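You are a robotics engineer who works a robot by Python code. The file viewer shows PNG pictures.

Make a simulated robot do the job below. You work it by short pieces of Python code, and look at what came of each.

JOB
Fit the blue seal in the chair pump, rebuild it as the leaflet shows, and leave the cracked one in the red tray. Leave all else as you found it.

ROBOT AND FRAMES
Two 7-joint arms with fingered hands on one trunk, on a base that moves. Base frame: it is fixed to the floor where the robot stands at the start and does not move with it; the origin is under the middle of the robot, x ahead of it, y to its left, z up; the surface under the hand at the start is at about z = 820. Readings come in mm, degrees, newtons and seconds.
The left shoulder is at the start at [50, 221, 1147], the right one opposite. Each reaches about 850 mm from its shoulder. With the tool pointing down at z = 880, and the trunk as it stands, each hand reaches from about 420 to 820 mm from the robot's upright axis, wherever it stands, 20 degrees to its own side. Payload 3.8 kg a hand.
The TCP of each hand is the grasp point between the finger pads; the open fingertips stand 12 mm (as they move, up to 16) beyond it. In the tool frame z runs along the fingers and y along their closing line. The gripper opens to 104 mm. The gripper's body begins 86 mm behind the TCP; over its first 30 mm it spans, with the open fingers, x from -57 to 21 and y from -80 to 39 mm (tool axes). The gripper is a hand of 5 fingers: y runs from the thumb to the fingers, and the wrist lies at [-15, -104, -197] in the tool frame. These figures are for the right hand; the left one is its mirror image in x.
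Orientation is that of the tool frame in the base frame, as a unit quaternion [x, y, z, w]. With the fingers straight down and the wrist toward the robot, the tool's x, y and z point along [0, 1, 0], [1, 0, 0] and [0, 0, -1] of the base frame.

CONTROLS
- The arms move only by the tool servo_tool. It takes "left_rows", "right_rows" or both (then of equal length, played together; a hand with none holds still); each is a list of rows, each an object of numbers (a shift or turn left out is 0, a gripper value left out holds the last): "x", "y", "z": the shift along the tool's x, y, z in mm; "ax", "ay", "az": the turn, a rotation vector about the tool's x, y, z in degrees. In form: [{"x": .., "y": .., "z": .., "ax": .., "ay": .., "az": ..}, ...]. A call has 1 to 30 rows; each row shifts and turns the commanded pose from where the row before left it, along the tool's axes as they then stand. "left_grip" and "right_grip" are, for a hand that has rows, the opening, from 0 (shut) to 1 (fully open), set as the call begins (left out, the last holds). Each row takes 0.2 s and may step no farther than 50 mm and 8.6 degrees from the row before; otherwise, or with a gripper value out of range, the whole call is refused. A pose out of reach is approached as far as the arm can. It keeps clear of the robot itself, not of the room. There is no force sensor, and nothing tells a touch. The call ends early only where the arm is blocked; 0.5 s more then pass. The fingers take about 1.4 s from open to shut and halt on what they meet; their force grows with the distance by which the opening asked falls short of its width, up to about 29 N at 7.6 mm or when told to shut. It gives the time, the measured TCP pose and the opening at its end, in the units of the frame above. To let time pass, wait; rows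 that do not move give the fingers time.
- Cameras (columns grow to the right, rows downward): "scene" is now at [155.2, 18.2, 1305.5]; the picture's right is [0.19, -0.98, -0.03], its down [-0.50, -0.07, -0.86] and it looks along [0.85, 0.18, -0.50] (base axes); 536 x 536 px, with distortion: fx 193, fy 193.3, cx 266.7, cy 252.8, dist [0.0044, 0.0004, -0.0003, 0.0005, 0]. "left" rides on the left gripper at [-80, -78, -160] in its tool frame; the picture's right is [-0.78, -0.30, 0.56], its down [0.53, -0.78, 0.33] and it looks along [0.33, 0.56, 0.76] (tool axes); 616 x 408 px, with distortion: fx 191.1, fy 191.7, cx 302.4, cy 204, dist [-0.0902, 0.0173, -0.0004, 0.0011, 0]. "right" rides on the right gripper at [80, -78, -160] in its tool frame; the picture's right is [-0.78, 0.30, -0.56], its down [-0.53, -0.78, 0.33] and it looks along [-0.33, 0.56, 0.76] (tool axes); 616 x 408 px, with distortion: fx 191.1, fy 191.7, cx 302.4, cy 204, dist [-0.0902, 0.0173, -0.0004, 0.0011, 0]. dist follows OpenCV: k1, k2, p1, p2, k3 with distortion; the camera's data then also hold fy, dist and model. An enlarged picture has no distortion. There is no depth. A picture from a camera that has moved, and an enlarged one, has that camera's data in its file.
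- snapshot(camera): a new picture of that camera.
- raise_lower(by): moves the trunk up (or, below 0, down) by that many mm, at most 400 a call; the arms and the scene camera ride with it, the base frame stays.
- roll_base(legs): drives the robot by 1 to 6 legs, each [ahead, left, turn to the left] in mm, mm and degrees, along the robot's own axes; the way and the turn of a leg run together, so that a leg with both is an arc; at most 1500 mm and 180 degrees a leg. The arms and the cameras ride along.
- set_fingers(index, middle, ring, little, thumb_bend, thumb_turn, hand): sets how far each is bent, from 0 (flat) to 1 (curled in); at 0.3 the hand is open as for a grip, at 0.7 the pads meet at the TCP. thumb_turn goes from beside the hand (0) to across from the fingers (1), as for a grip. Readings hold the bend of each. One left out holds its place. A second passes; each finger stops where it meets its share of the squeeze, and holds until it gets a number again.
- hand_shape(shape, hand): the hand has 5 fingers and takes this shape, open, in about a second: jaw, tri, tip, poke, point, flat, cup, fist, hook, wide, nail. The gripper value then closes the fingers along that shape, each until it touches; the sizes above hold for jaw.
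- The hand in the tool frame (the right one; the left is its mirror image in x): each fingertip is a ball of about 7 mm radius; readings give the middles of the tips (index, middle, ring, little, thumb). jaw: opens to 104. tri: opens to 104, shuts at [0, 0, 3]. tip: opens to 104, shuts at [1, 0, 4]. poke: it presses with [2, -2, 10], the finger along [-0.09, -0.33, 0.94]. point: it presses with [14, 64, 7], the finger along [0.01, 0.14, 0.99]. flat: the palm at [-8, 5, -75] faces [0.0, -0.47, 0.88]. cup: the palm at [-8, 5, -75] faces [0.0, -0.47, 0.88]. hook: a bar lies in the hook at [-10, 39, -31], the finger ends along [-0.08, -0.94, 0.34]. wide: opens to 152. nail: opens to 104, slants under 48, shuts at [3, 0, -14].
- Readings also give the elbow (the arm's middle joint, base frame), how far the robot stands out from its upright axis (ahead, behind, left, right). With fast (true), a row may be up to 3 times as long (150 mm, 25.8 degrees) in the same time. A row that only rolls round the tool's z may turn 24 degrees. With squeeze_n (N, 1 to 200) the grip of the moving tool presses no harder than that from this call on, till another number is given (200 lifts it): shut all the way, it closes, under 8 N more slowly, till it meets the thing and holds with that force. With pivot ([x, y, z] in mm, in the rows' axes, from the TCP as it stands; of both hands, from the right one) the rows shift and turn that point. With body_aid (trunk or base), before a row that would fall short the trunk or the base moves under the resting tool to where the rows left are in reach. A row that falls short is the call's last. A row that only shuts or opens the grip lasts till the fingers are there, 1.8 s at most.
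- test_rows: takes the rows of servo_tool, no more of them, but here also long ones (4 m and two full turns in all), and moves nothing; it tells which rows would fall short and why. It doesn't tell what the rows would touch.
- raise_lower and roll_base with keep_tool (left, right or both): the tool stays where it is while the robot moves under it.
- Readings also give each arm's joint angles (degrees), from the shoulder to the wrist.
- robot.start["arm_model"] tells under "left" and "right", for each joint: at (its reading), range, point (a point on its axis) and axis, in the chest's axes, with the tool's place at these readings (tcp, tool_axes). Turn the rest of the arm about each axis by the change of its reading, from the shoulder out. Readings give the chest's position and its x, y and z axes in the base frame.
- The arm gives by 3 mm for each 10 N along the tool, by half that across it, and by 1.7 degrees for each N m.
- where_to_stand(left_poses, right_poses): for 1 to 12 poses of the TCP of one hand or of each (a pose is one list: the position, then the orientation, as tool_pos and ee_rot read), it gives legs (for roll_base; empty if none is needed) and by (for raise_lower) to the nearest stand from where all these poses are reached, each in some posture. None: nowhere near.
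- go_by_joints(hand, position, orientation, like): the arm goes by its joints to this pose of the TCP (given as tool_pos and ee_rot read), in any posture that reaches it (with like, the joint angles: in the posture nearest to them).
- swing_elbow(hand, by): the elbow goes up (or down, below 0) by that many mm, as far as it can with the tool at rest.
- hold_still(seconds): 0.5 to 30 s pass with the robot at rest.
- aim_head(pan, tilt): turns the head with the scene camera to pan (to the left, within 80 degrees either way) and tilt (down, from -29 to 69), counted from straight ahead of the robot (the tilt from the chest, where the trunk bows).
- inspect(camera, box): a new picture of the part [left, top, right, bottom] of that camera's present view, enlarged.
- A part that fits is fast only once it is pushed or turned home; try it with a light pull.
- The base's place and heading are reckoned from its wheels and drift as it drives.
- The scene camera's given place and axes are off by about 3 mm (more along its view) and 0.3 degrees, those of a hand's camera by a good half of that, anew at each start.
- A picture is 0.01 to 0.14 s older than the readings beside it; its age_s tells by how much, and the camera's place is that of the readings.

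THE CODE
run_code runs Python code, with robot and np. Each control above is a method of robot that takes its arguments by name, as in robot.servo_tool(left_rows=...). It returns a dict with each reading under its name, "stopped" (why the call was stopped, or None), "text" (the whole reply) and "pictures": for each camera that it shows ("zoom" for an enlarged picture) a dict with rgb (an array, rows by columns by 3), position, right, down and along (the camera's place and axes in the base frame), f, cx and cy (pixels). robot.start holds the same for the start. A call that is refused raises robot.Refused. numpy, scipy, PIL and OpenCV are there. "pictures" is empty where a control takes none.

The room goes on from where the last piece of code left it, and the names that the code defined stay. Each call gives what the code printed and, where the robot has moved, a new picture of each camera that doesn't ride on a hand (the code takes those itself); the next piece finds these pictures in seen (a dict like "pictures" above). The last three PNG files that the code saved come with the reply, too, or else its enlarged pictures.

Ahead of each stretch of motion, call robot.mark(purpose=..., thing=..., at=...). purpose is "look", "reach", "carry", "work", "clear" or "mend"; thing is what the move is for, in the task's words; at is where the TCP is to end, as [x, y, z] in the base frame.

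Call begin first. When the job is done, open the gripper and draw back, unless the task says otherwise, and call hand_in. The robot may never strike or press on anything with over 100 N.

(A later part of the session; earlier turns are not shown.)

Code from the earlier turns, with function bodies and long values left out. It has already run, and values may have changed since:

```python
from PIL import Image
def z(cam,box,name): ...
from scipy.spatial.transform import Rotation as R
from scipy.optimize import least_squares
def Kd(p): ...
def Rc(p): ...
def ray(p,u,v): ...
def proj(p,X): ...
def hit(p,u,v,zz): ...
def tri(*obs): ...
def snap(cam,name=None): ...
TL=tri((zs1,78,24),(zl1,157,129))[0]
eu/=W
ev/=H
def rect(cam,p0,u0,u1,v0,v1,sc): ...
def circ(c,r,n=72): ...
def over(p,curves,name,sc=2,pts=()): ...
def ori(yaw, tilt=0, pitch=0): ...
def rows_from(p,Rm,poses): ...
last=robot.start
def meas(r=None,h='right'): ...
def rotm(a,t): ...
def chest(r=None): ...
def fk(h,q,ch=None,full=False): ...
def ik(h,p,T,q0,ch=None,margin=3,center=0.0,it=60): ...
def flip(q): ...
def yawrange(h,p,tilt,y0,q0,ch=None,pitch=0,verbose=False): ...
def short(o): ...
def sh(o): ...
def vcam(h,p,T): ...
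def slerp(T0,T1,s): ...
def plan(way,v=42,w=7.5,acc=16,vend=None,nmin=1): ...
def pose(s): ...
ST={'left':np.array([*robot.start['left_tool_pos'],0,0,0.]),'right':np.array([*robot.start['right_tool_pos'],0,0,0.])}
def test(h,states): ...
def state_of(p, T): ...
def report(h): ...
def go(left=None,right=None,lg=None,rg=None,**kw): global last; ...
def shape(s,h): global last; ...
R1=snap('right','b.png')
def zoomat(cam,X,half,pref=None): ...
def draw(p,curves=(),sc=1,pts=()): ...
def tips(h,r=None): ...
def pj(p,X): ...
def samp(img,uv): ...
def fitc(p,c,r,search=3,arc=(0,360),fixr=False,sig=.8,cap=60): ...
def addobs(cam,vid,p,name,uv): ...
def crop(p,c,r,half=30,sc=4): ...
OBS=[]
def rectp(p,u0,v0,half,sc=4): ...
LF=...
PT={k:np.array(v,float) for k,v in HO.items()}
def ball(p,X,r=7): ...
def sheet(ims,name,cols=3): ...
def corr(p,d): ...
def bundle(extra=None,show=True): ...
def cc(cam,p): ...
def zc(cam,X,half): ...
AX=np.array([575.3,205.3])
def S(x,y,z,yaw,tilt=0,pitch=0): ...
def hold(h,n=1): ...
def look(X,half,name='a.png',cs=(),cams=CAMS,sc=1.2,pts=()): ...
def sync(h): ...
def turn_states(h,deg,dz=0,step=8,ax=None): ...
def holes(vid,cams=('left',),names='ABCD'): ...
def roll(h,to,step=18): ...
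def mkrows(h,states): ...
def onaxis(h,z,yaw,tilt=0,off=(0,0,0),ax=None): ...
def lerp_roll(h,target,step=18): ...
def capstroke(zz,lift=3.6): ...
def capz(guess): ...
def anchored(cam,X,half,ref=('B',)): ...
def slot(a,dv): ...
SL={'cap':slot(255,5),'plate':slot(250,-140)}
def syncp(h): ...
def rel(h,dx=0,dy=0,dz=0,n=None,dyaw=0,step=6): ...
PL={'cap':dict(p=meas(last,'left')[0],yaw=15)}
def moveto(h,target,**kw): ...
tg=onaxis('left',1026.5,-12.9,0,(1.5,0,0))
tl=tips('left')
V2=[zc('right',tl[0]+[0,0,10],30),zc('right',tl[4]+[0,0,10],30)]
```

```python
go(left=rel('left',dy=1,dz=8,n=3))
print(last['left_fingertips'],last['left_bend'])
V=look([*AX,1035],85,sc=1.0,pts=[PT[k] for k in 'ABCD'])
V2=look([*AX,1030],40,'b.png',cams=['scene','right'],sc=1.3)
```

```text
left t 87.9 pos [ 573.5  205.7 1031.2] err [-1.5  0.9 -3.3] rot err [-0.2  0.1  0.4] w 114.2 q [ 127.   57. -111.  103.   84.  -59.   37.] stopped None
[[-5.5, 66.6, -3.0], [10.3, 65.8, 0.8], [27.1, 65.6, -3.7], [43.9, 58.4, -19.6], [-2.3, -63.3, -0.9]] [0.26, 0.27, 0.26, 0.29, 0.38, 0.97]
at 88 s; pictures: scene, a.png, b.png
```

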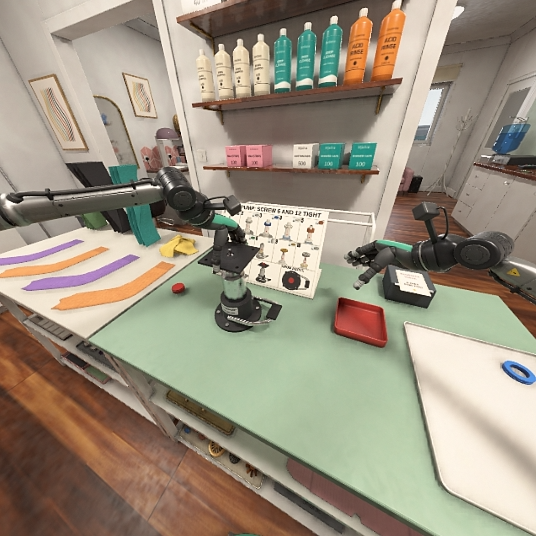

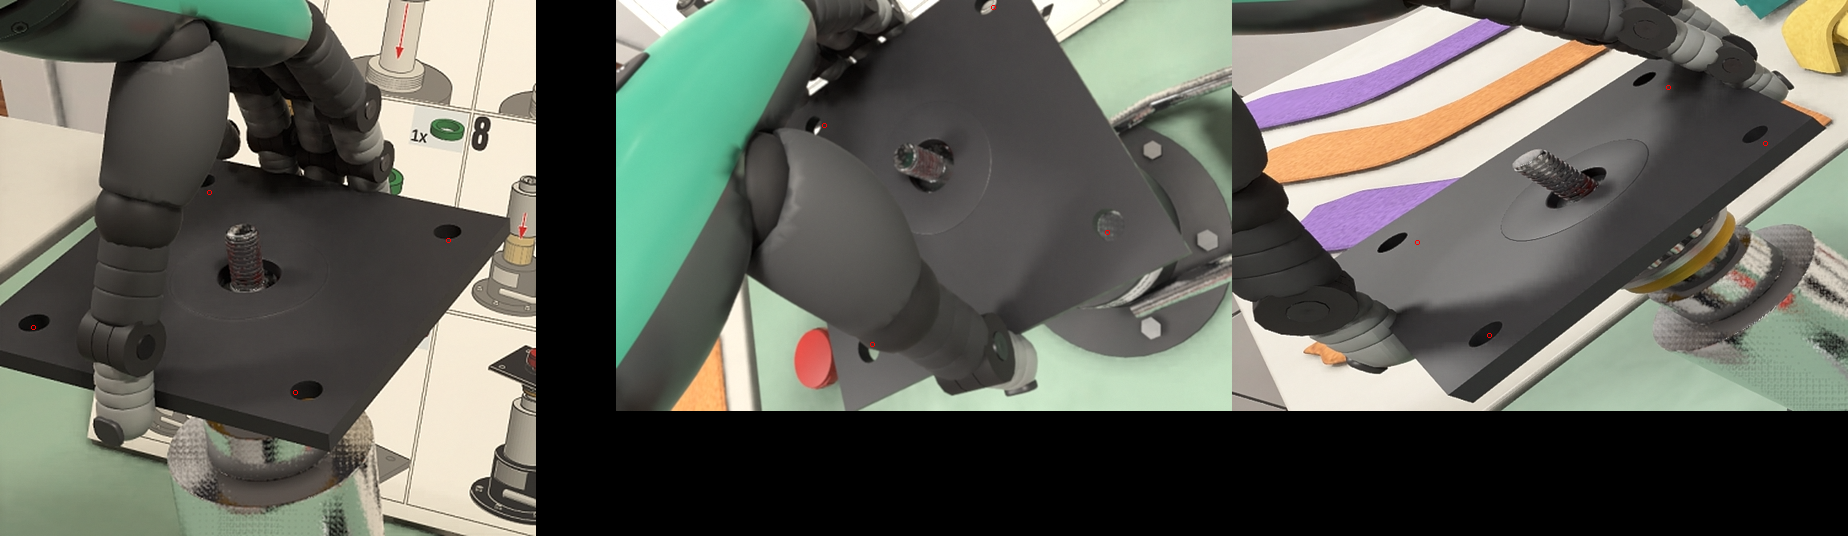

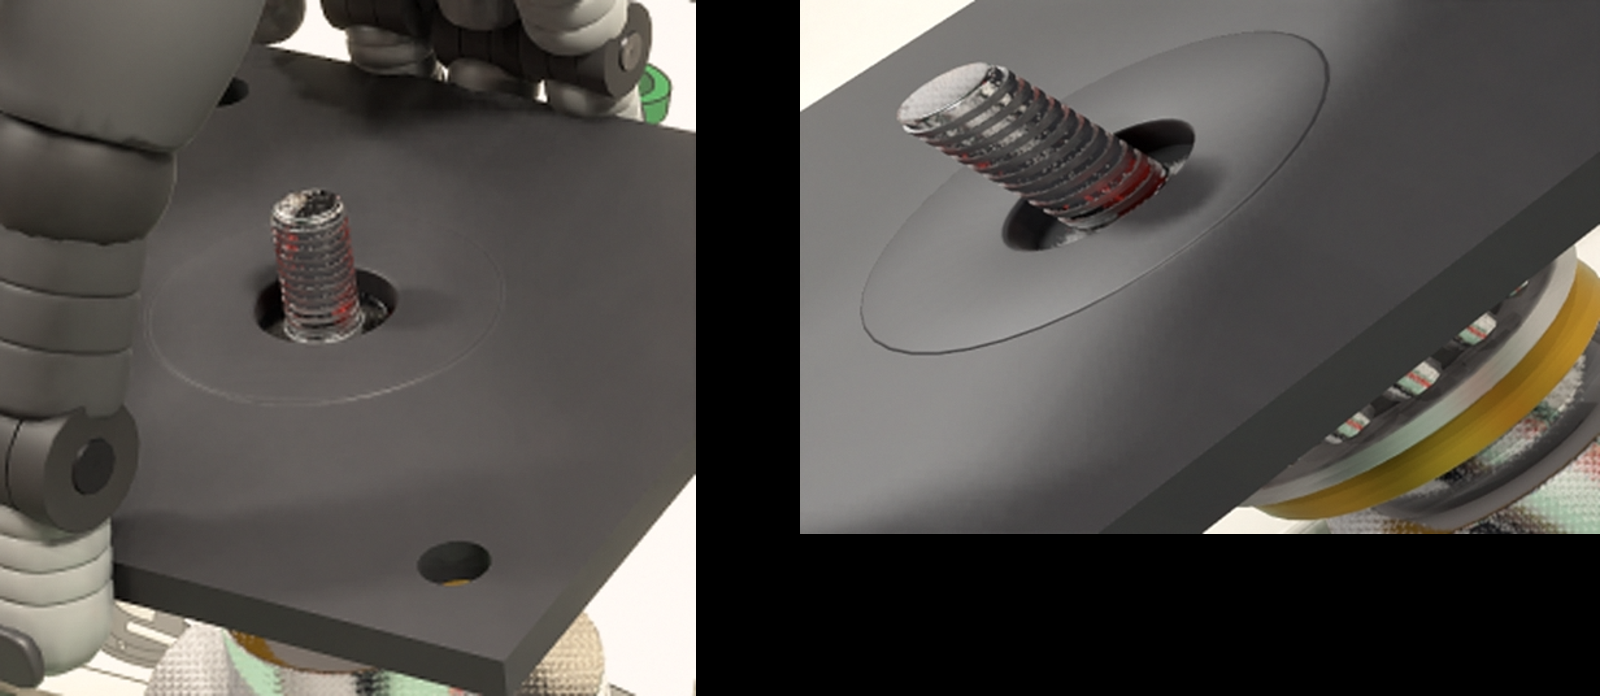

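```python
HL={k:PT[k]-np.mean([PT[j] for j in 'ABCD'],0) for k in 'ABCD'}
def edge_score(p,img,P3,T3,cap=None):
    uv=pj(p,P3);tg=pj(p,P3+T3*.05)-uv;n=np.c_[tg[:,1],-tg[:,0]];n/=np.linalg.norm(n,axis=1)[:,None]+1e-9
    return np.sqrt(np.linalg.norm(samp(img,uv+n*.9)-samp(img,uv-n*.9),axis=1)+1)
def platefit(views,c0,yaw0=0,search=4,name='c.png'):
    obs=[];tiles=[]
    Rz=R.from_euler('z',yaw0,degrees=True).as_matrix()
    for p,names in views:
        for k in names:
            X=np.array(c0)+Rz@HL[k] if k in HL else np.array(c0,float);r=4.3 if k in HL else 9.4
            c,_,s=fitc(p,X,r,search=search,fixr=True);obs.append((p,k,pj(p,c)));tiles.append(crop(p,c,r,40,3))
    def f(x):
        M=R.from_rotvec(np.radians(x[3:])).as_matrix()
        return np.concatenate([(pj(p,x[:3]+(M@HL[k] if k in HL else 0))-uv)*np.linalg.norm(x[:3]-p['position'])/p['f'] for p,k,uv in obs])
    o=least_squares(f,np.r_[c0,0,0,yaw0],loss='soft_l1',f_scale=.5)
    while len(tiles)%6: tiles.append(tiles[0]*0)
    Image.fromarray(np.vstack([np.hstack(tiles[i:i+6]) for i in range(0,len(tiles),6)])).save(name)
    return o.x,o.fun
for vw in ([(V['scene'],'ABC')],[(V['left'],'ABCD')],[(V['right'],'ABCD')],[(V['scene'],'ABC'),(V['right'],'ABCD'),(V['left'],'BC')]):
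    print(platefit(vw,[*AX,1038],search=7))
```

```text
(array([ 574.6,  204.4, 1038.2,    1.6,   -1.6,    2.1]), array([-0.,  0., -0., -0.,  0., -0.]))
(array([ 574.4,  204.4, 1039.9,    2.4,   -2.4,    1.7]), array([ 0.1,  0.1, -0.2, -0. ,  0.4, -0.1, -0.2,  0.1]))
(array([ 573.7,  202.9, 1040.4,    1.4,   -1.6,    1.9]), array([ 0.4, -0.2, -0.3,  0.1,  0.9, -0.1, -7.2,  0.2]))
(array([ 573.8,  204.2, 1039.9,    1.4,   -1.6,    2. ]), array([-0.5, -1. , -0.5, -1. , -0. , -1.1,  0.5,  0. , -0. ,  0.1,  0.4,  0.2, -7.6,  0.5,  0.3, -0.1,  0.5, -0.1]))
at 88 s; pictures: c.png
```

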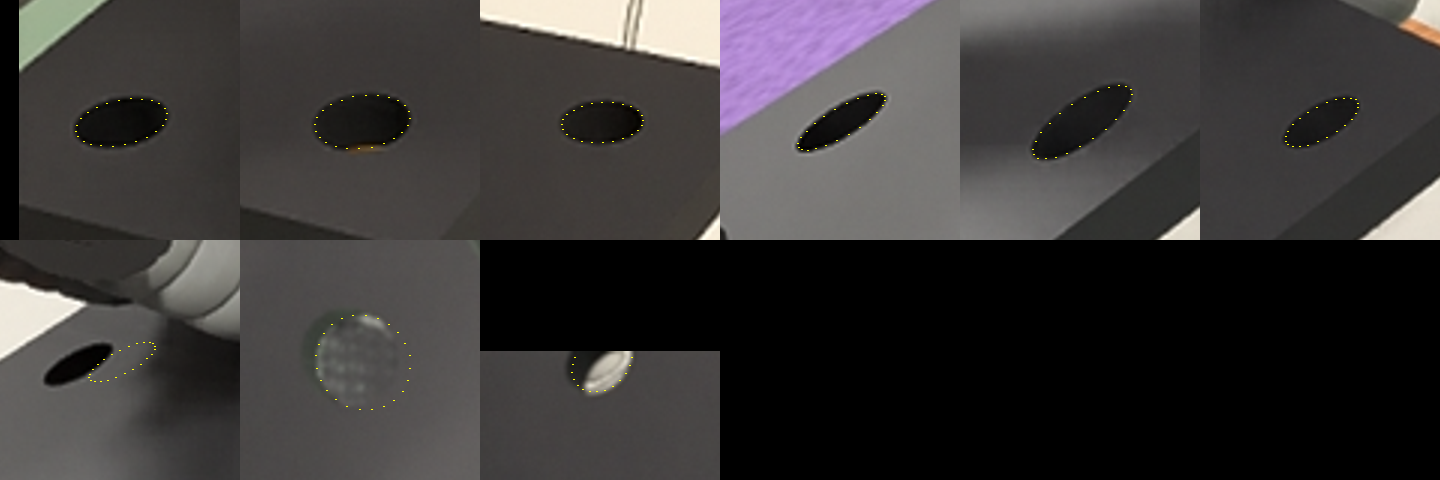

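```python
robot.mark(purpose='carry',thing='seat plate',at=[*SL['plate'],835])
s0=ST['left'].copy()
st=[s0+np.array([0.5,-1.0,3,0,-1.0,.7]),s0+np.array([.8,-1.5,7,0,-1.6,1.1]),s0+np.array([.8,-1.5,12,0,-1.6,1.1])]
go(left=st)
print(last['left_fingertips'],last['left_bend'])
V=look([*AX,1045],85,sc=1.0,pts=[PT[k] for k in 'ABCD'])
for vw in ([(V['scene'],'ABC')],[(V['right'],'ABCD')]):
    print(platefit(vw,[*AX,1051],2,search=7))
```

```text
left t 89.0 pos [ 583.8  203.8 1049.6] err [8.  0.5 3.1] rot err [0.  0.  0.3] w 58.1 q [ 127.   55. -109.   99.   89.  -61.   34.] stopped None
[[-6.1, 50.0, 3.9], [10.8, 50.7, 3.7], [26.9, 52.7, 1.3], [41.8, 44.1, -12.8], [-0.1, -21.9, 4.4]] [0.37, 0.37, 0.36, 0.44, 0.62, 1.0]
(array([ 560.9,  199.6, 1062.2,   -1.3,    3.5,   -1.4]), array([-0., -0.,  0., -0., -0.,  0.]))
(array([ 569.5,  172.9, 1061.1,   -2.3,    1. ,    3.7]), array([-0.4, -1. ,  0.4,  0.8, -0.7, -2. ,  1.2,  5.6]))
at 89 s; pictures: scene, a.png, c.png
```

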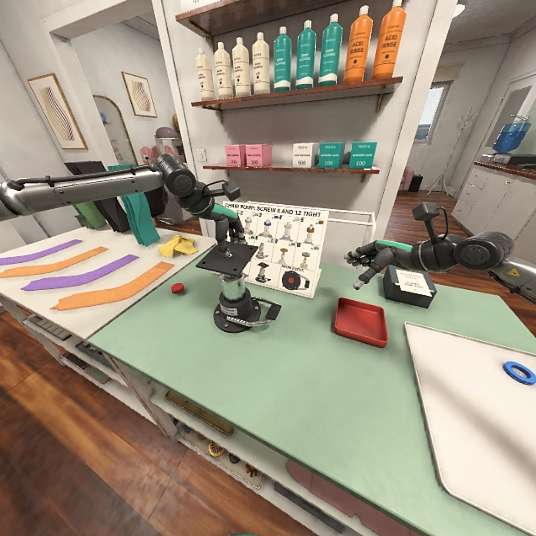

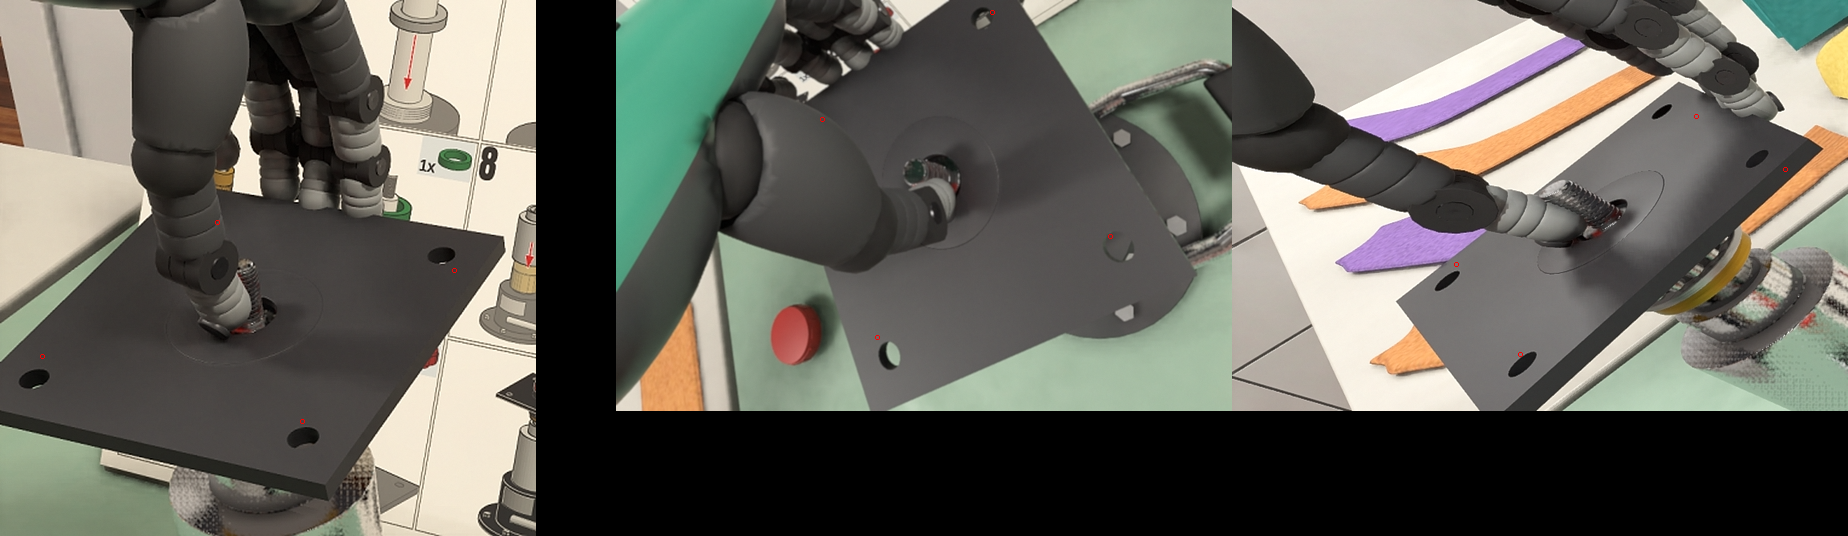

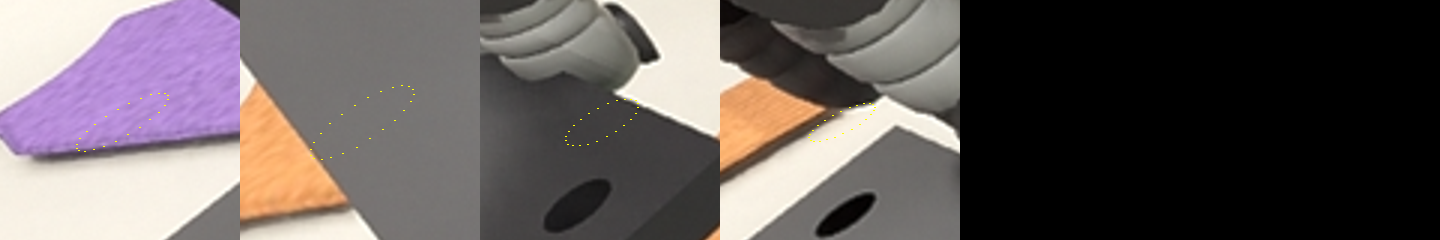

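```python
V2=look([*AX,1020],45,'b.png',cams=['scene','right'],sc=1.5)
V=look([*AX,1045],85,sc=1.0)
def pf(views,x0,search=4,name='c.png'):
    obs=[];tiles=[];x0=np.array(x0,float);M0=R.from_rotvec(np.radians(x0[3:])).as_matrix()
    for p,names in views:
        for k in names:
            X=x0[:3]+M0@HL[k]
            c,_,s=fitc(p,X,4.3,search=search,fixr=True);obs.append((p,k,pj(p,c)));tiles.append(crop(p,c,4.3,40,3))
    def f(x):
        M=R.from_rotvec(np.radians(x[3:])).as_matrix()
        return np.concatenate([(pj(p,x[:3]+M@HL[k])-uv)*np.linalg.norm(x[:3]-p['position'])/p['f'] for p,k,uv in obs])
    o=least_squares(f,x0,loss='soft_l1',f_scale=.5)
    while len(tiles)%6: tiles.append(tiles[0]*0)
    Image.fromarray(np.vstack([np.hstack(tiles[i:i+6]) for i in range(0,len(tiles),6)])).save(name)
    return o.x,o.fun
print(pf([(V['scene'],'ABC'),(V['right'],'ABCD'),(V['left'],'AB')],[573,205,1036,-2,-6,1],7))
print(last['text'])
```

```text
(array([ 570.9,  207.3, 1037. ,   -1.7,   -5.4,    2.5]), array([-0.2, -0.3, -0.5, -0.9, -0.5, -0.1,  0.7,  1.2, -0.4,  0.1,  1.3,  1.1, -1.5, -0.6,  0.1, -0.3,  0.1, -1.1]))
t: 89.0
left_tool_pos: [583.8, 203.8, 1049.6]
left_ee_rot: [0.78, 0.625, -0.017, 0.001]
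left_gripper_width: 58.1
left_shape: wide
left_bend: [0.37, 0.37, 0.36, 0.44, 0.62, 1.0]
left_fingertips: [[-6.1, 50.0, 3.9], [10.8, 50.7, 3.7], [26.9, 52.7, 1.3], [41.8, 44.1, -12.8], [-0.1, -21.9, 4.4]]
left_joint angles: [127.0, 54.9, -109.0, 99.1, 88.7, -60.6, 34.2]
left_elbow: [223.9, 442.4, 1226.3]
right_tool_pos: [593.8, -110.1, 1008.9]
right_ee_rot: [0.654, 0.652, 0.271, -0.272]
right_gripper_width: 103.5
right_shape: jaw
right_bend: [0.3, 0.3, 0.3, 0.3, 0.3, 0.97]
right_fingertips: [[5.7, 57.8, 3.0], [-10.8, 58.7, 4.3], [-28.0, 58.9, 0.0], [-42.6, 56.3, -18.9], [0.4, -59.2, 2.2]]
right_joint angles: [63.5, 52.2, -46.9, 102.4, -104.0, 52.1, -125.4]
right_elbow: [224.2, -439.5, 1047.6]
left joints allow a turn about the tool's z of: [110.0, -140.0]
trunk travel left (down, up): [-225.0, 231.0]
robot x, y, heading: [1.7, 2.6, -0.1]
stands out: [669.0, 316.0, 518.0, 518.0]
chest position: [15.5, 0.2, 1149.4]
chest axes: [[0.9891, -0.0003, -0.1473], [0.0003, 1.0, 0.0001], [0.1473, -0.0001, 0.9891]]
head pan, tilt: [11.2, 22.3]
at 89 s; pictures: b.png, a.png, c.png
```

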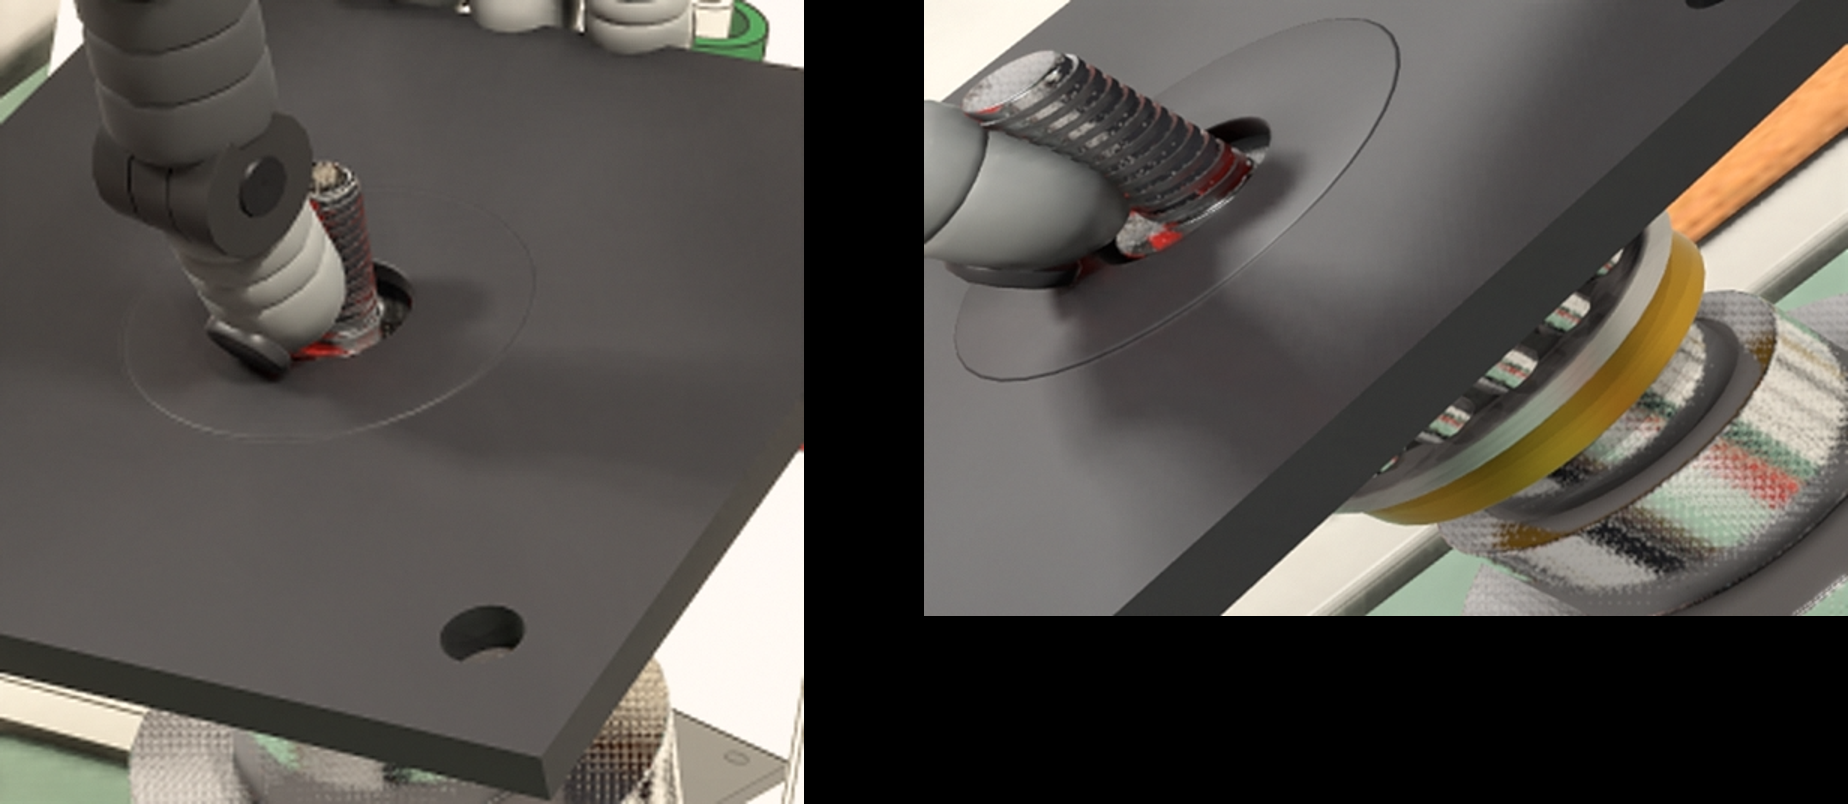

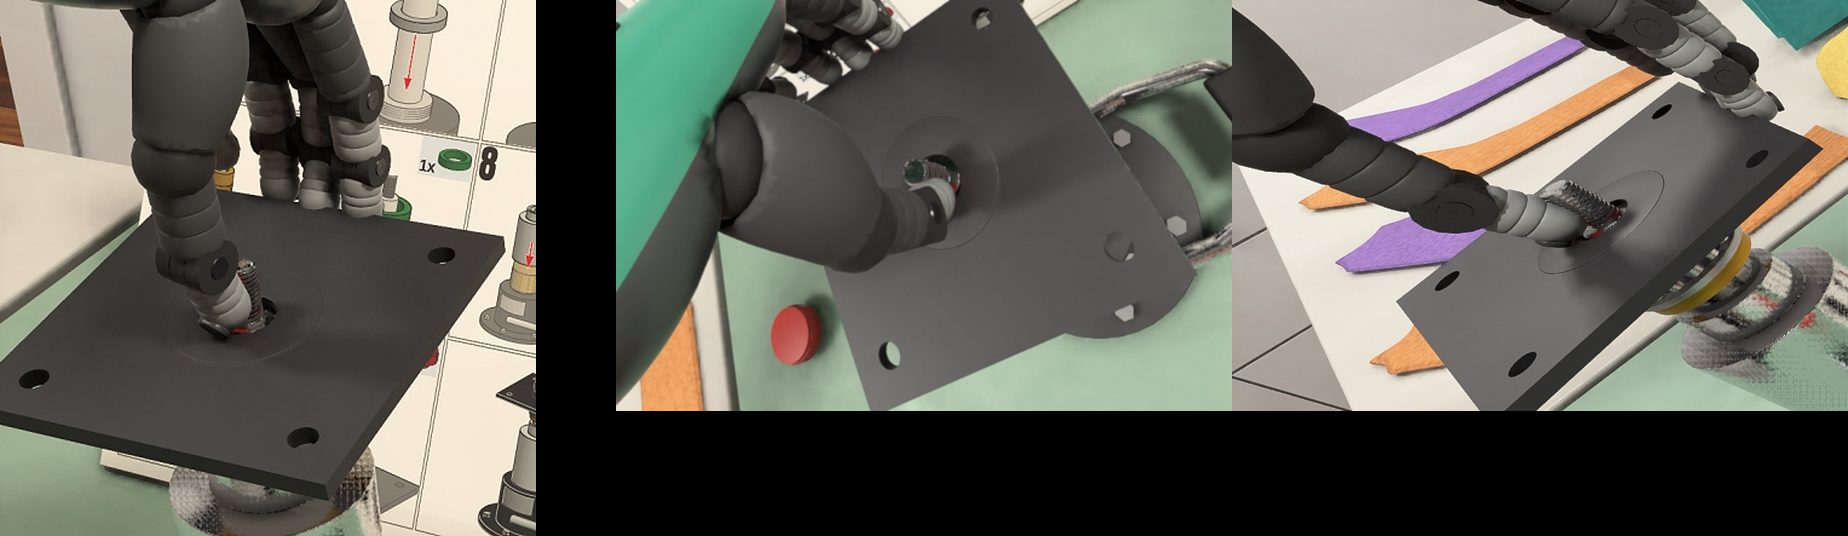

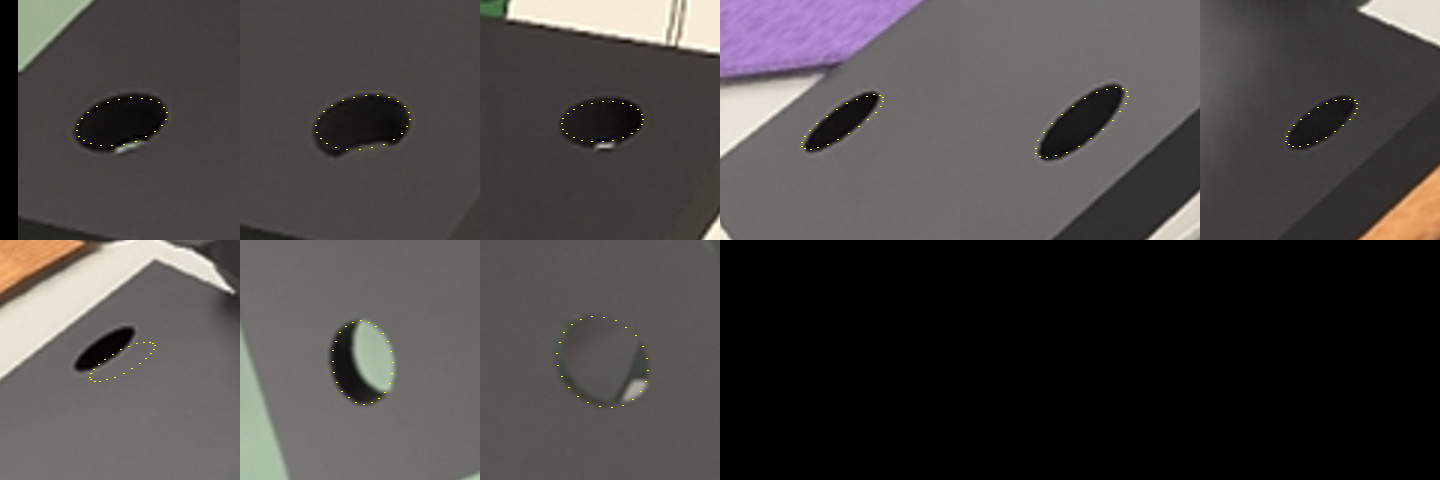

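```python
robot.mark(purpose='mend',thing='seat plate',at=[*AX,1046])
cs=[circ([*AX,825.3],75,120),circ([*AX,893],47,120),circ([*AX,976],33),circ([*AX,992],20),circ([*AX,1053.3],5)]
a=[draw(zc(c,[*AX,940],130),cs,1.5) for c in ('scene','right')]
go(left=hold('left',1),lg=0.92)
b=[draw(zc(c,[*AX,940],130),cs,1.5) for c in ('scene','right')]
sheet(a+b,'a.png',2)
```

```text
left t 91.0 pos [ 575.7  203.5 1046.8] err [-0.1  0.2  0.3] rot err [0.  0.  0.3] w 147.4 q [ 127.   56. -109.  101.   88.  -60.   35.] stopped None
at 91 s; pictures: scene, a.png
```

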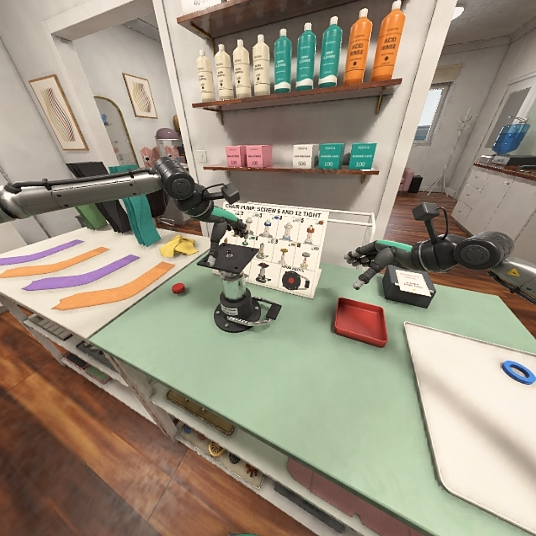

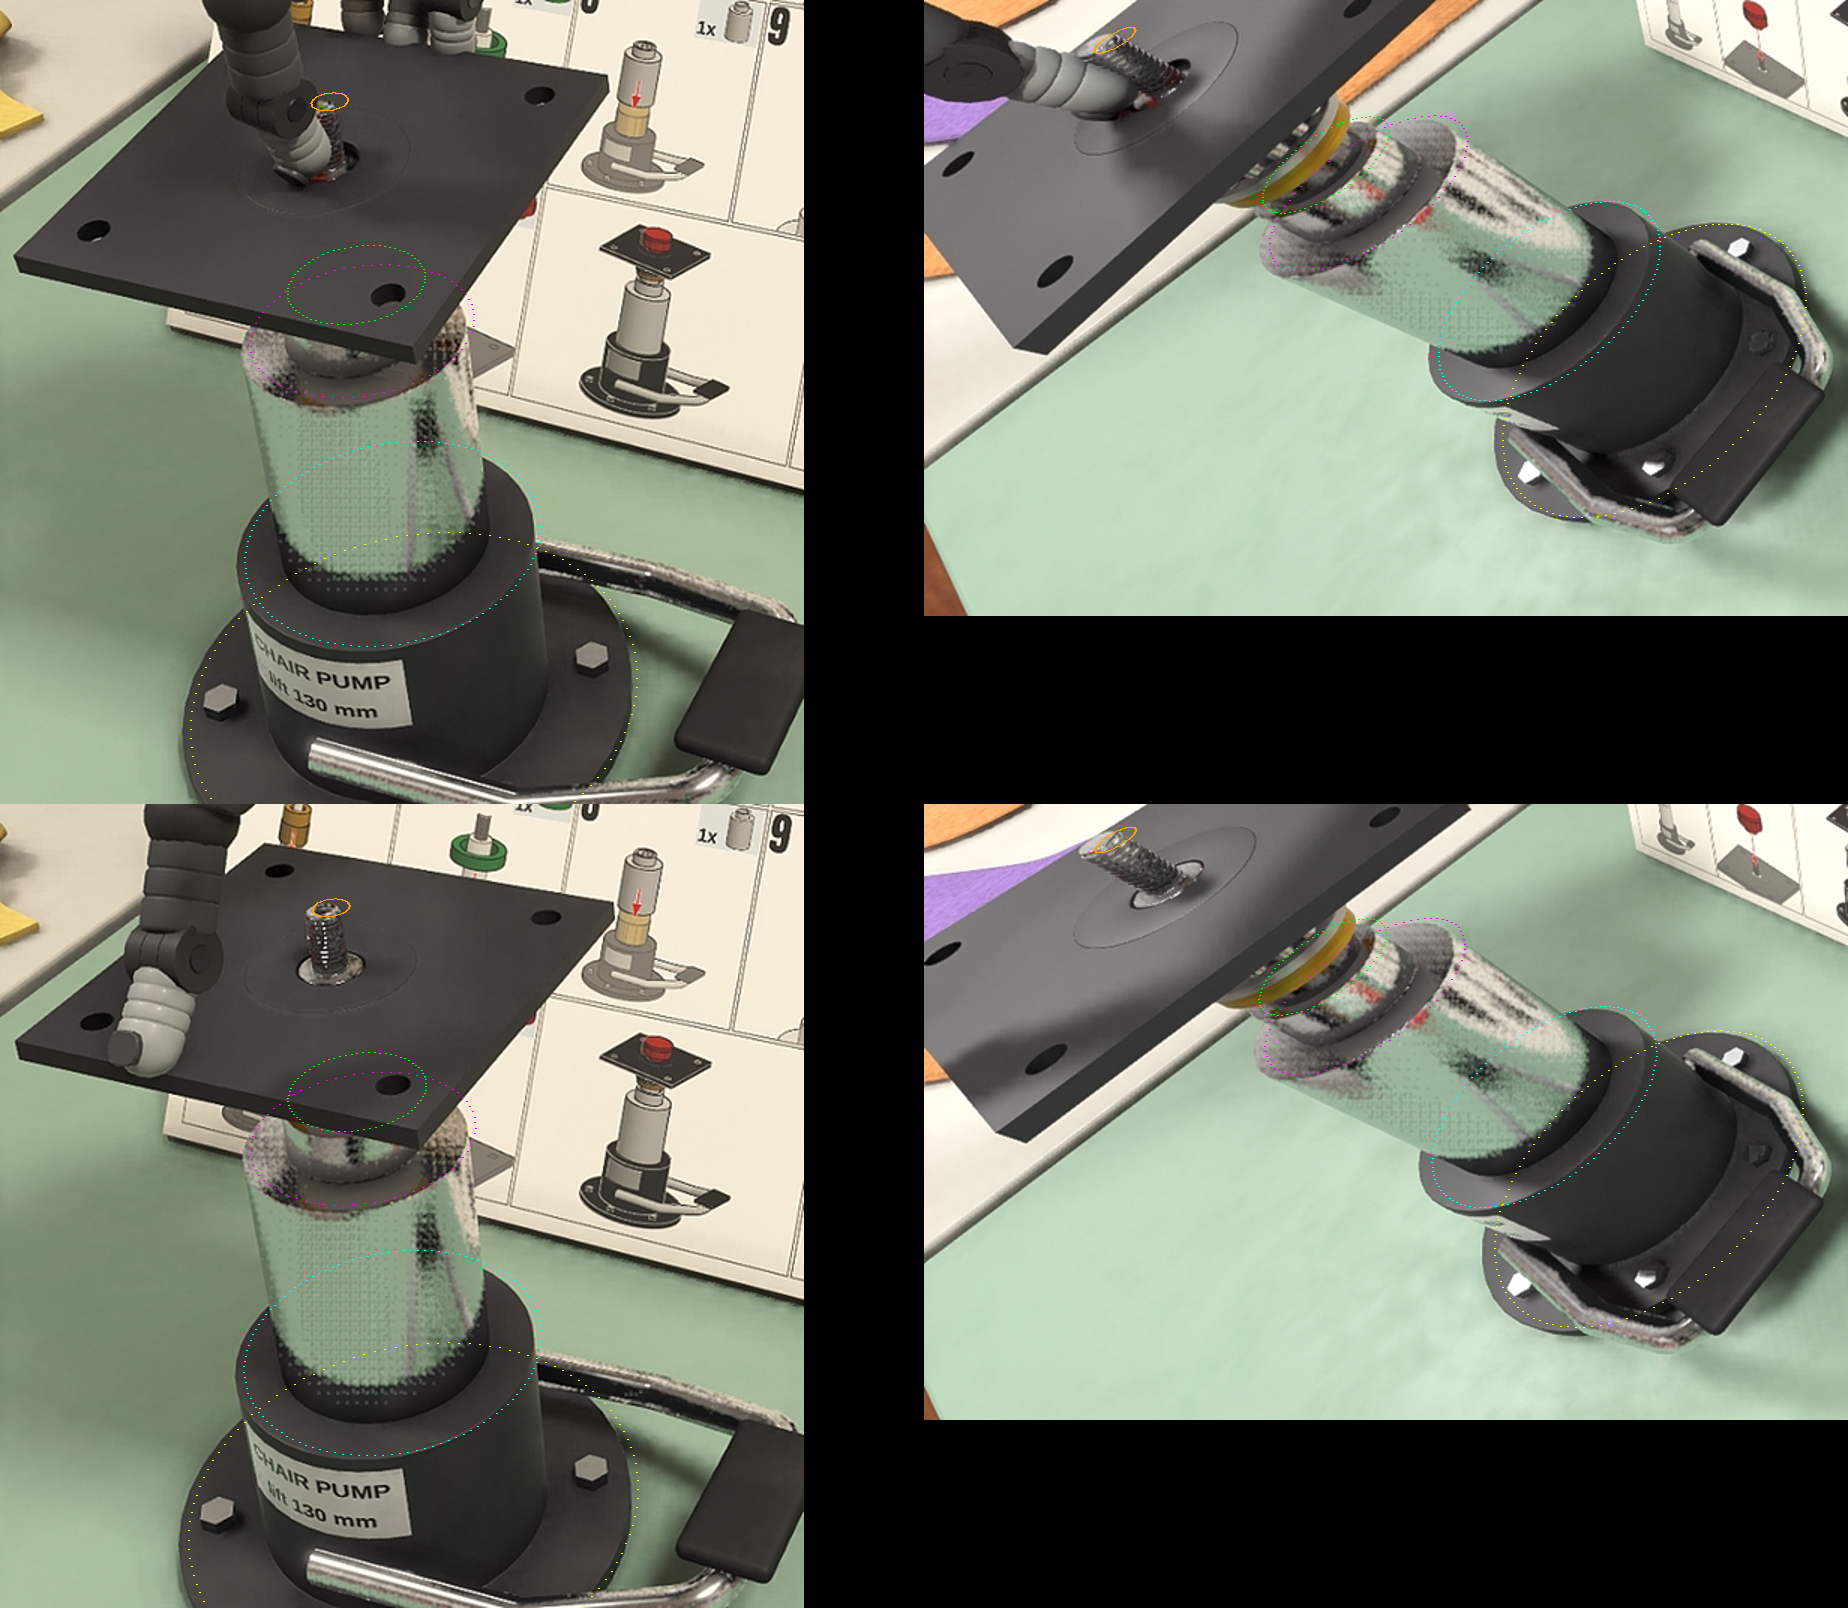

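```python
for cam in ('scene','right','left'):
    p0=snap(cam);out=[]
    for n in ('l8','l9','l12','l13','l14'):
        u0,v0=LF[n];X=TL+u0*eu+v0*ev
        o=[k for k in OBS if k[3]==n and k[0]==cam and k[1]==1]
        if not o: continue
        print(cam,n,'obs-time resid',(pj(cc(cam,o[0][2]),PT[n])-o[0][4])*np.linalg.norm(PT[n]-o[0][2]['position'])/o[0][2]['f'])
ims=[]
for cam in ('scene','right'):
    p=zc(cam,PT['l13'],70); ims.append(draw(p,[],1.3,[PT[n] for n in LF]))
    o=[k for k in OBS if k[3]=='l13' and k[0]==cam and k[1]==1][0]
p=cc('right',R1);u,v=pj(p,PT['l13']);im=draw(p,[],8,[PT[n] for n in LF]);ims.append(im.crop((int(u*8-300),int(v*8-250),int(u*8+300),int(v*8+250))))
sheet(ims,'a.png',3)
V=look([*AX,1035],95,'b.png',sc=1.0)
for cam,nm in (('scene','BCD'),('right','ABCD'),('left','BCD')): print(cam,pf([(V[cam],nm)],[573,206,1035.2,0,0,1],6)[0])
print(pf([(V['scene'],'BCD'),(V['right'],'ABCD'),(V['left'],'BCD')],[573,206,1035.2,0,0,1],6))
```

```text
scene l8 obs-time resid [ 0.1 -0. ]
scene l9 obs-time resid [0.1 0.1]
scene l12 obs-time resid [-0.1  0. ]
scene l13 obs-time resid [0.1 0.1]
scene l14 obs-time resid [-0.  -0.1]
right l8 obs-time resid [-0.6  0. ]
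right l9 obs-time resid [-0.4  0. ]
right l12 obs-time resid [-0.3  0.1]
right l13 obs-time resid [-0.3 -0.3]
right l14 obs-time resid [-0.4  0.1]
left l13 obs-time resid [ 0.4 -0.2]
scene [ 573.1  206.8 1035.3   -0.     0.1    2.6]
right [ 572.5  206.4 1036.8    0.     0.1    2.5]
left [ 573.2  205.9 1030.5   -1.9   -6.1    2.1]
(array([ 572.3,  206. , 1036.8,    0.1,    0. ,    2.4]), array([ 0.1, -0.6,  0.5, -0.7,  0.3, -1. , -0. ,  0.4, -0. ,  0.7,  0.1,  0.6,  0.1,  0.1, -2.1, -0.1, -0.2,  0.1, -0.9,  0.4]))
at 91 s; pictures: b.png, c.png
```

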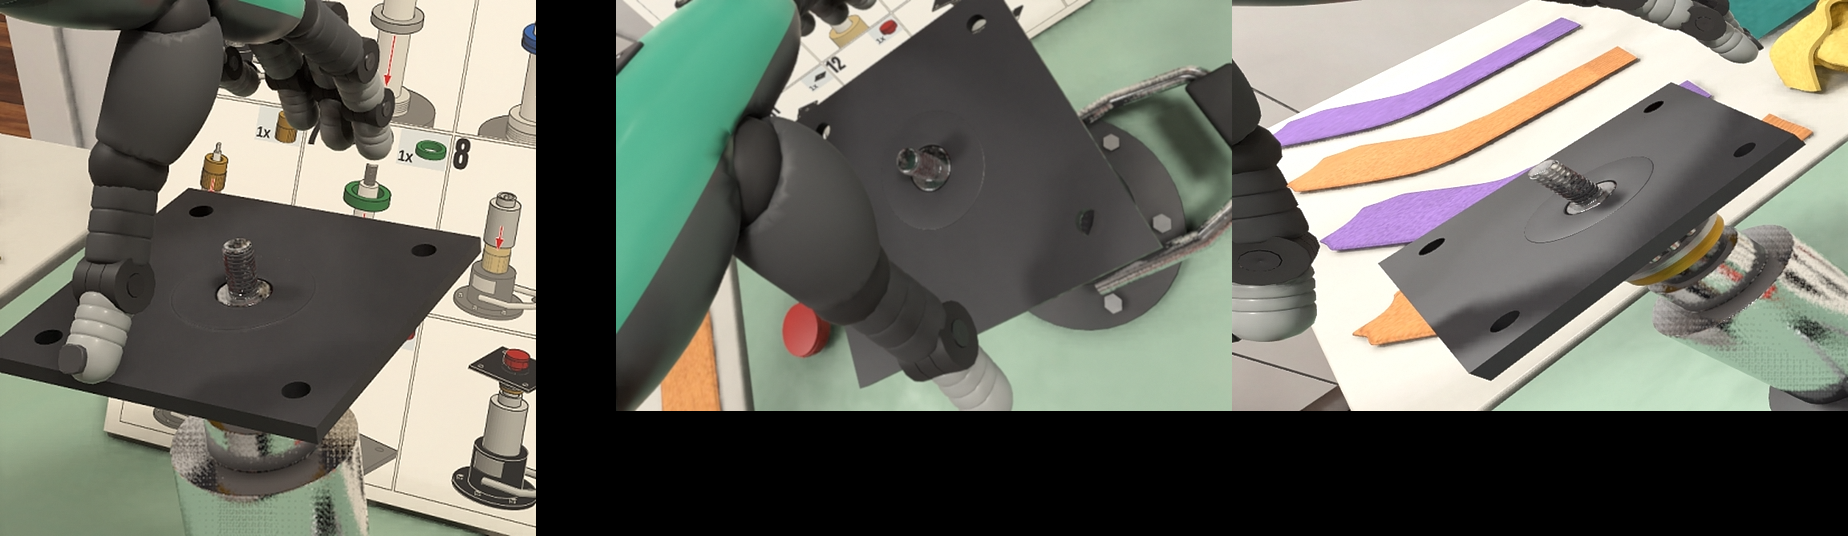

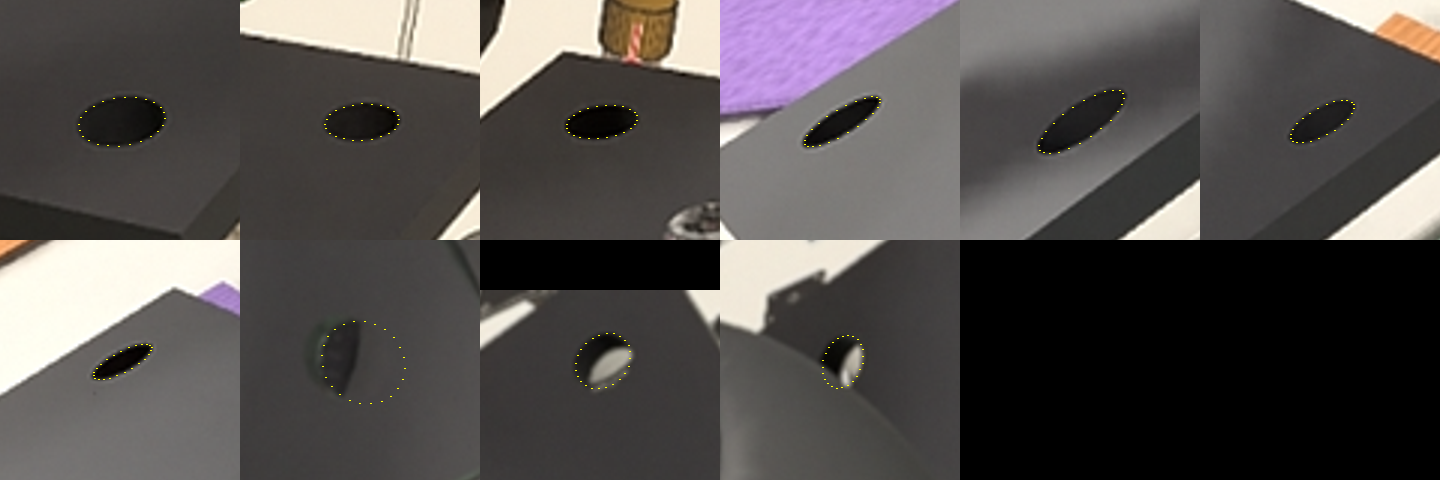

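```python
v=zc('scene',[*PL['cap']['c'],835],40);print('cap now',fitc(v,[636.2,457.9,842],21,search=5,fixr=True))
AX=np.array([572.8,206.4])
PY=-10.4
def flatstate(h,c,zt,half,yaw=None,beta=25,tip=(0,106,-19),xc=None):
    """TCP state so that the fingertip line is `half` from centre c at height zt"""
    yaw=PY if yaw is None else yaw
    sg=1 if h=='left' else -1
    ps=yaw+90*sg;ph=61.6+beta
    a=np.array([np.cos(np.radians(ps)),np.sin(np.radians(ps))])
    t=np.array(tip,float);t[0]=(10 if xc is None else xc)*sg
    return S(*(np.array([*(np.array(c)+a*half),zt])-ori(ps,0,ph)@t),ps,0,ph)
syncp('left');syncp('right')
fl=flatstate('left',AX,1060,85);fr=flatstate('right',AX,1060,85)
print(fl,fr)
for h,f in (('left',fl),('right',fr)):
    for q0 in (last[h+'_joint angles'],flip(last[h+'_joint angles'])):
        print(h,ik(h,*pose(f),q0,center=.3,it=100))
cP=AX+np.array([-160,35])
for h,f in (('left',fl),('right',fr)):
    s=plan([ST[h],f])
    s2=[flatstate(h,AX,1026,67),flatstate(h,AX,1080,67),flatstate(h,cP,1080,67),flatstate(h,cP,828,67)]
    print(h,len(s),test(h,s+s2))
```

```text
cap now (array([636.2, 457.9, 842. ]), 21, np.float64(7.258025526037254))
[ 593.4  263.4 1164.7   79.6    0.    86.6] [ 571.9  145.8 1164.7 -100.4    0.    86.6]
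left (array([ 118. ,   33.1, -117.3,   23.3,  161. , -112. ,   82.1]), np.float64(2.0968760278996283), np.float64(0.7613524651580703))
left (array([ 121.4,   30.1, -138.6,   22.2,   -0.9,  112. , -101.9]), np.float64(1.7967087489337707), np.float64(0.6296032229143903))
right (array([ 97.1,  16.7, -64.8,  76.5, -79.7,  67.3, -21.4]), np.float64(0.014295997059512804), np.float64(0.0034084126288305423))
right (array([101.4,  18.4, -71.3,  76.5, 106.3, -63.4, 157.6]), np.float64(0.00016432589170306062), np.float64(9.365573203502323e-05))
left 20 left hand would fall short: row 13, 14, 15, 16, 17, 18, 19, 20 (row 13: joint 6 at its end (1 is at the shoulder); short by 9.0 mm and 7.0 degrees; another posture of the arm reaches the last pose; with body_aid the robot looks for a place from which the rows are in reach)
right 22 every row is in reach
at 91 s; pictures: scene, 360_zoom.png
```

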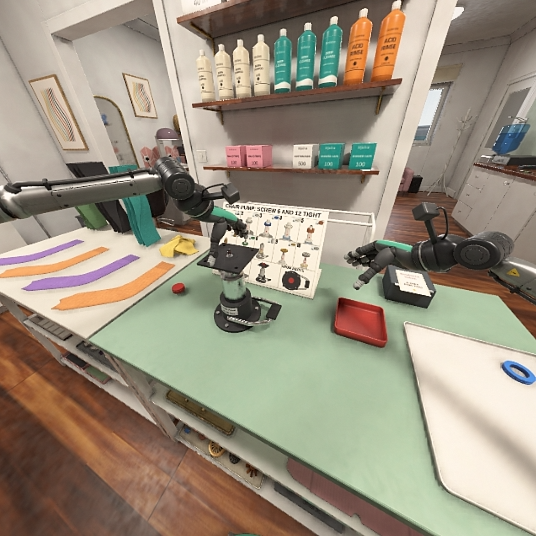

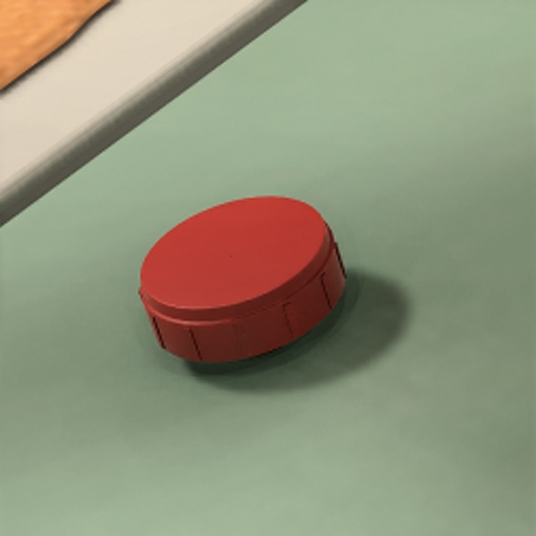

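```python
def sidestate(h,c,zt,half,ph,tip,yaw=None):
    yaw=PY if yaw is None else yaw
    sg=1 if h=='left' else -1
    ps=yaw+90*sg
    a=np.array([np.cos(np.radians(ps)),np.sin(np.radians(ps))])
    t=np.array(tip,float);t[0]*=sg
    return S(*(np.array([*(np.array(c)+a*half),zt])-ori(ps,0,ph)@t),ps,0,ph)
cP=AX+np.array([-160,35])
for ph,tip in ((60,(10,82,-12.5)),(70,(10,92,-15))):
  for h in ('left','right'):
    q=np.array(last[h+'_joint angles'])
    seq=[sidestate(h,AX,1060,85,ph,tip),sidestate(h,AX,1026,67,ph,tip),sidestate(h,AX,1080,67,ph,tip),sidestate(h,cP,1080,67,ph,tip),sidestate(h,cP,828,67,ph,tip)]
    s=plan([ST[h],seq[0]])
    for x in s+seq: 
        q,e,a=ik(h,*pose(x),q,center=.3,it=40)
        if any(x is y for y in seq): print(ph,h,x,q.round(),round(e,1),round(a,1))
    print(len(s),test(h,s+seq[1:]))
```

```text
60 left [ 588.6  237.2 1124.8   79.6    0.    60. ] [ 114.   40.  -87.   50.  115. -106.   98.] 0.0 0.0
60 left [ 585.4  219.5 1090.8   79.6    0.    60. ] [ 110.   43.  -86.   58.  114. -102.  101.] 0.0 0.0
60 left [ 585.4  219.5 1144.8   79.6    0.    60. ] [ 116.   38.  -87.   51.  116. -107.  100.] 0.0 0.0
60 left [ 425.4  254.5 1144.8   79.6    0.    60. ] [ 119.   72.  -83.   98.  123. -106.  116.] 0.0 0.0
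60 left [425.4 254.5 892.8  79.6   0.   60. ] [ 84.  79. -85. 107. 107. -76. 104.] 0.0 0.0
17 every row is in reach
60 right [ 576.6  172.  1124.8 -100.4    0.    60. ] [116.  -2. -87.  49. -68.  82. -26.] 0.0 0.0
60 right [ 579.9  189.7 1090.8 -100.4    0.    60. ] [112.  -5. -87.  48. -70.  80. -26.] 0.0 0.0
60 right [ 579.9  189.7 1144.8 -100.4    0.    60. ] [118.  -9. -87.  38. -66.  85. -29.] 0.0 0.0
60 right [ 419.9  224.7 1144.8 -100.4    0.    60. ] [123.   3. -84.  82. -68.  77.   3.] 0.0 0.0
60 right [ 419.9  224.7  892.8 -100.4    0.    60. ] [ 96.   4. -98.  92. -96.  59.  10.] 0.0 0.0
20 right hand would fall short: row 23, 24 (row 23: the arm would meet the other arm; short by 119.0 mm and 0.0 degrees; another posture of the arm reaches the last pose; with body_aid the robot looks for a place from which the rows are in reach)
70 left [ 589.8  243.4 1141.3   79.6    0.    70. ] [ 111.   39.  -81.   42.  119. -110.   95.] 0.0 0.0
70 left [ 586.5  225.7 1107.3   79.6    0.    70. ] [ 106.   42.  -79.   52.  119. -104.   98.] 0.0 0.0
70 left [ 586.5  225.7 1161.3   79.6    0.    70. ] [ 113.   38.  -81.   43.  120. -110.   98.] 0.0 0.0
70 left [ 426.5  260.7 1161.3   79.6    0.    70. ] [ 113.   73.  -77.   93.  130. -106.  114.] 0.0 0.0
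70 left [426.5 260.7 909.3  79.6   0.   70. ] [ 79.  80. -80. 102. 118. -77.  95.] 0.0 0.0
18 every row is in reach
70 right [ 575.5  165.8 1141.3 -100.4    0.    70. ] [113.   7. -83.  61. -69.  74. -23.] 0.0 0.0
70 right [ 578.8  183.5 1107.3 -100.4    0.    70. ] [109.   4. -84.  60. -71.  71. -23.] 0.0 0.0
70 right [ 578.8  183.5 1161.3 -100.4    0.    70. ] [115.   1. -83.  53. -67.  76. -25.] 0.0 0.0
70 right [ 418.8  218.5 1161.3 -100.4    0.    70. ] [119.  10. -81.  91. -72.  68.   6.] 0.0 0.0
70 right [ 418.8  218.5  909.3 -100.4    0.    70. ] [  93.   12.  -97.  100. -102.   51.   12.] 0.0 0.0
20 right hand would fall short: row 23, 24 (row 23: the arm would meet the other arm; short by 120.0 mm and 0.0 degrees; another posture of the arm reaches the last pose; with body_aid the robot looks for a place from which the rows are in reach)
at 91 s; pictures: scene
```

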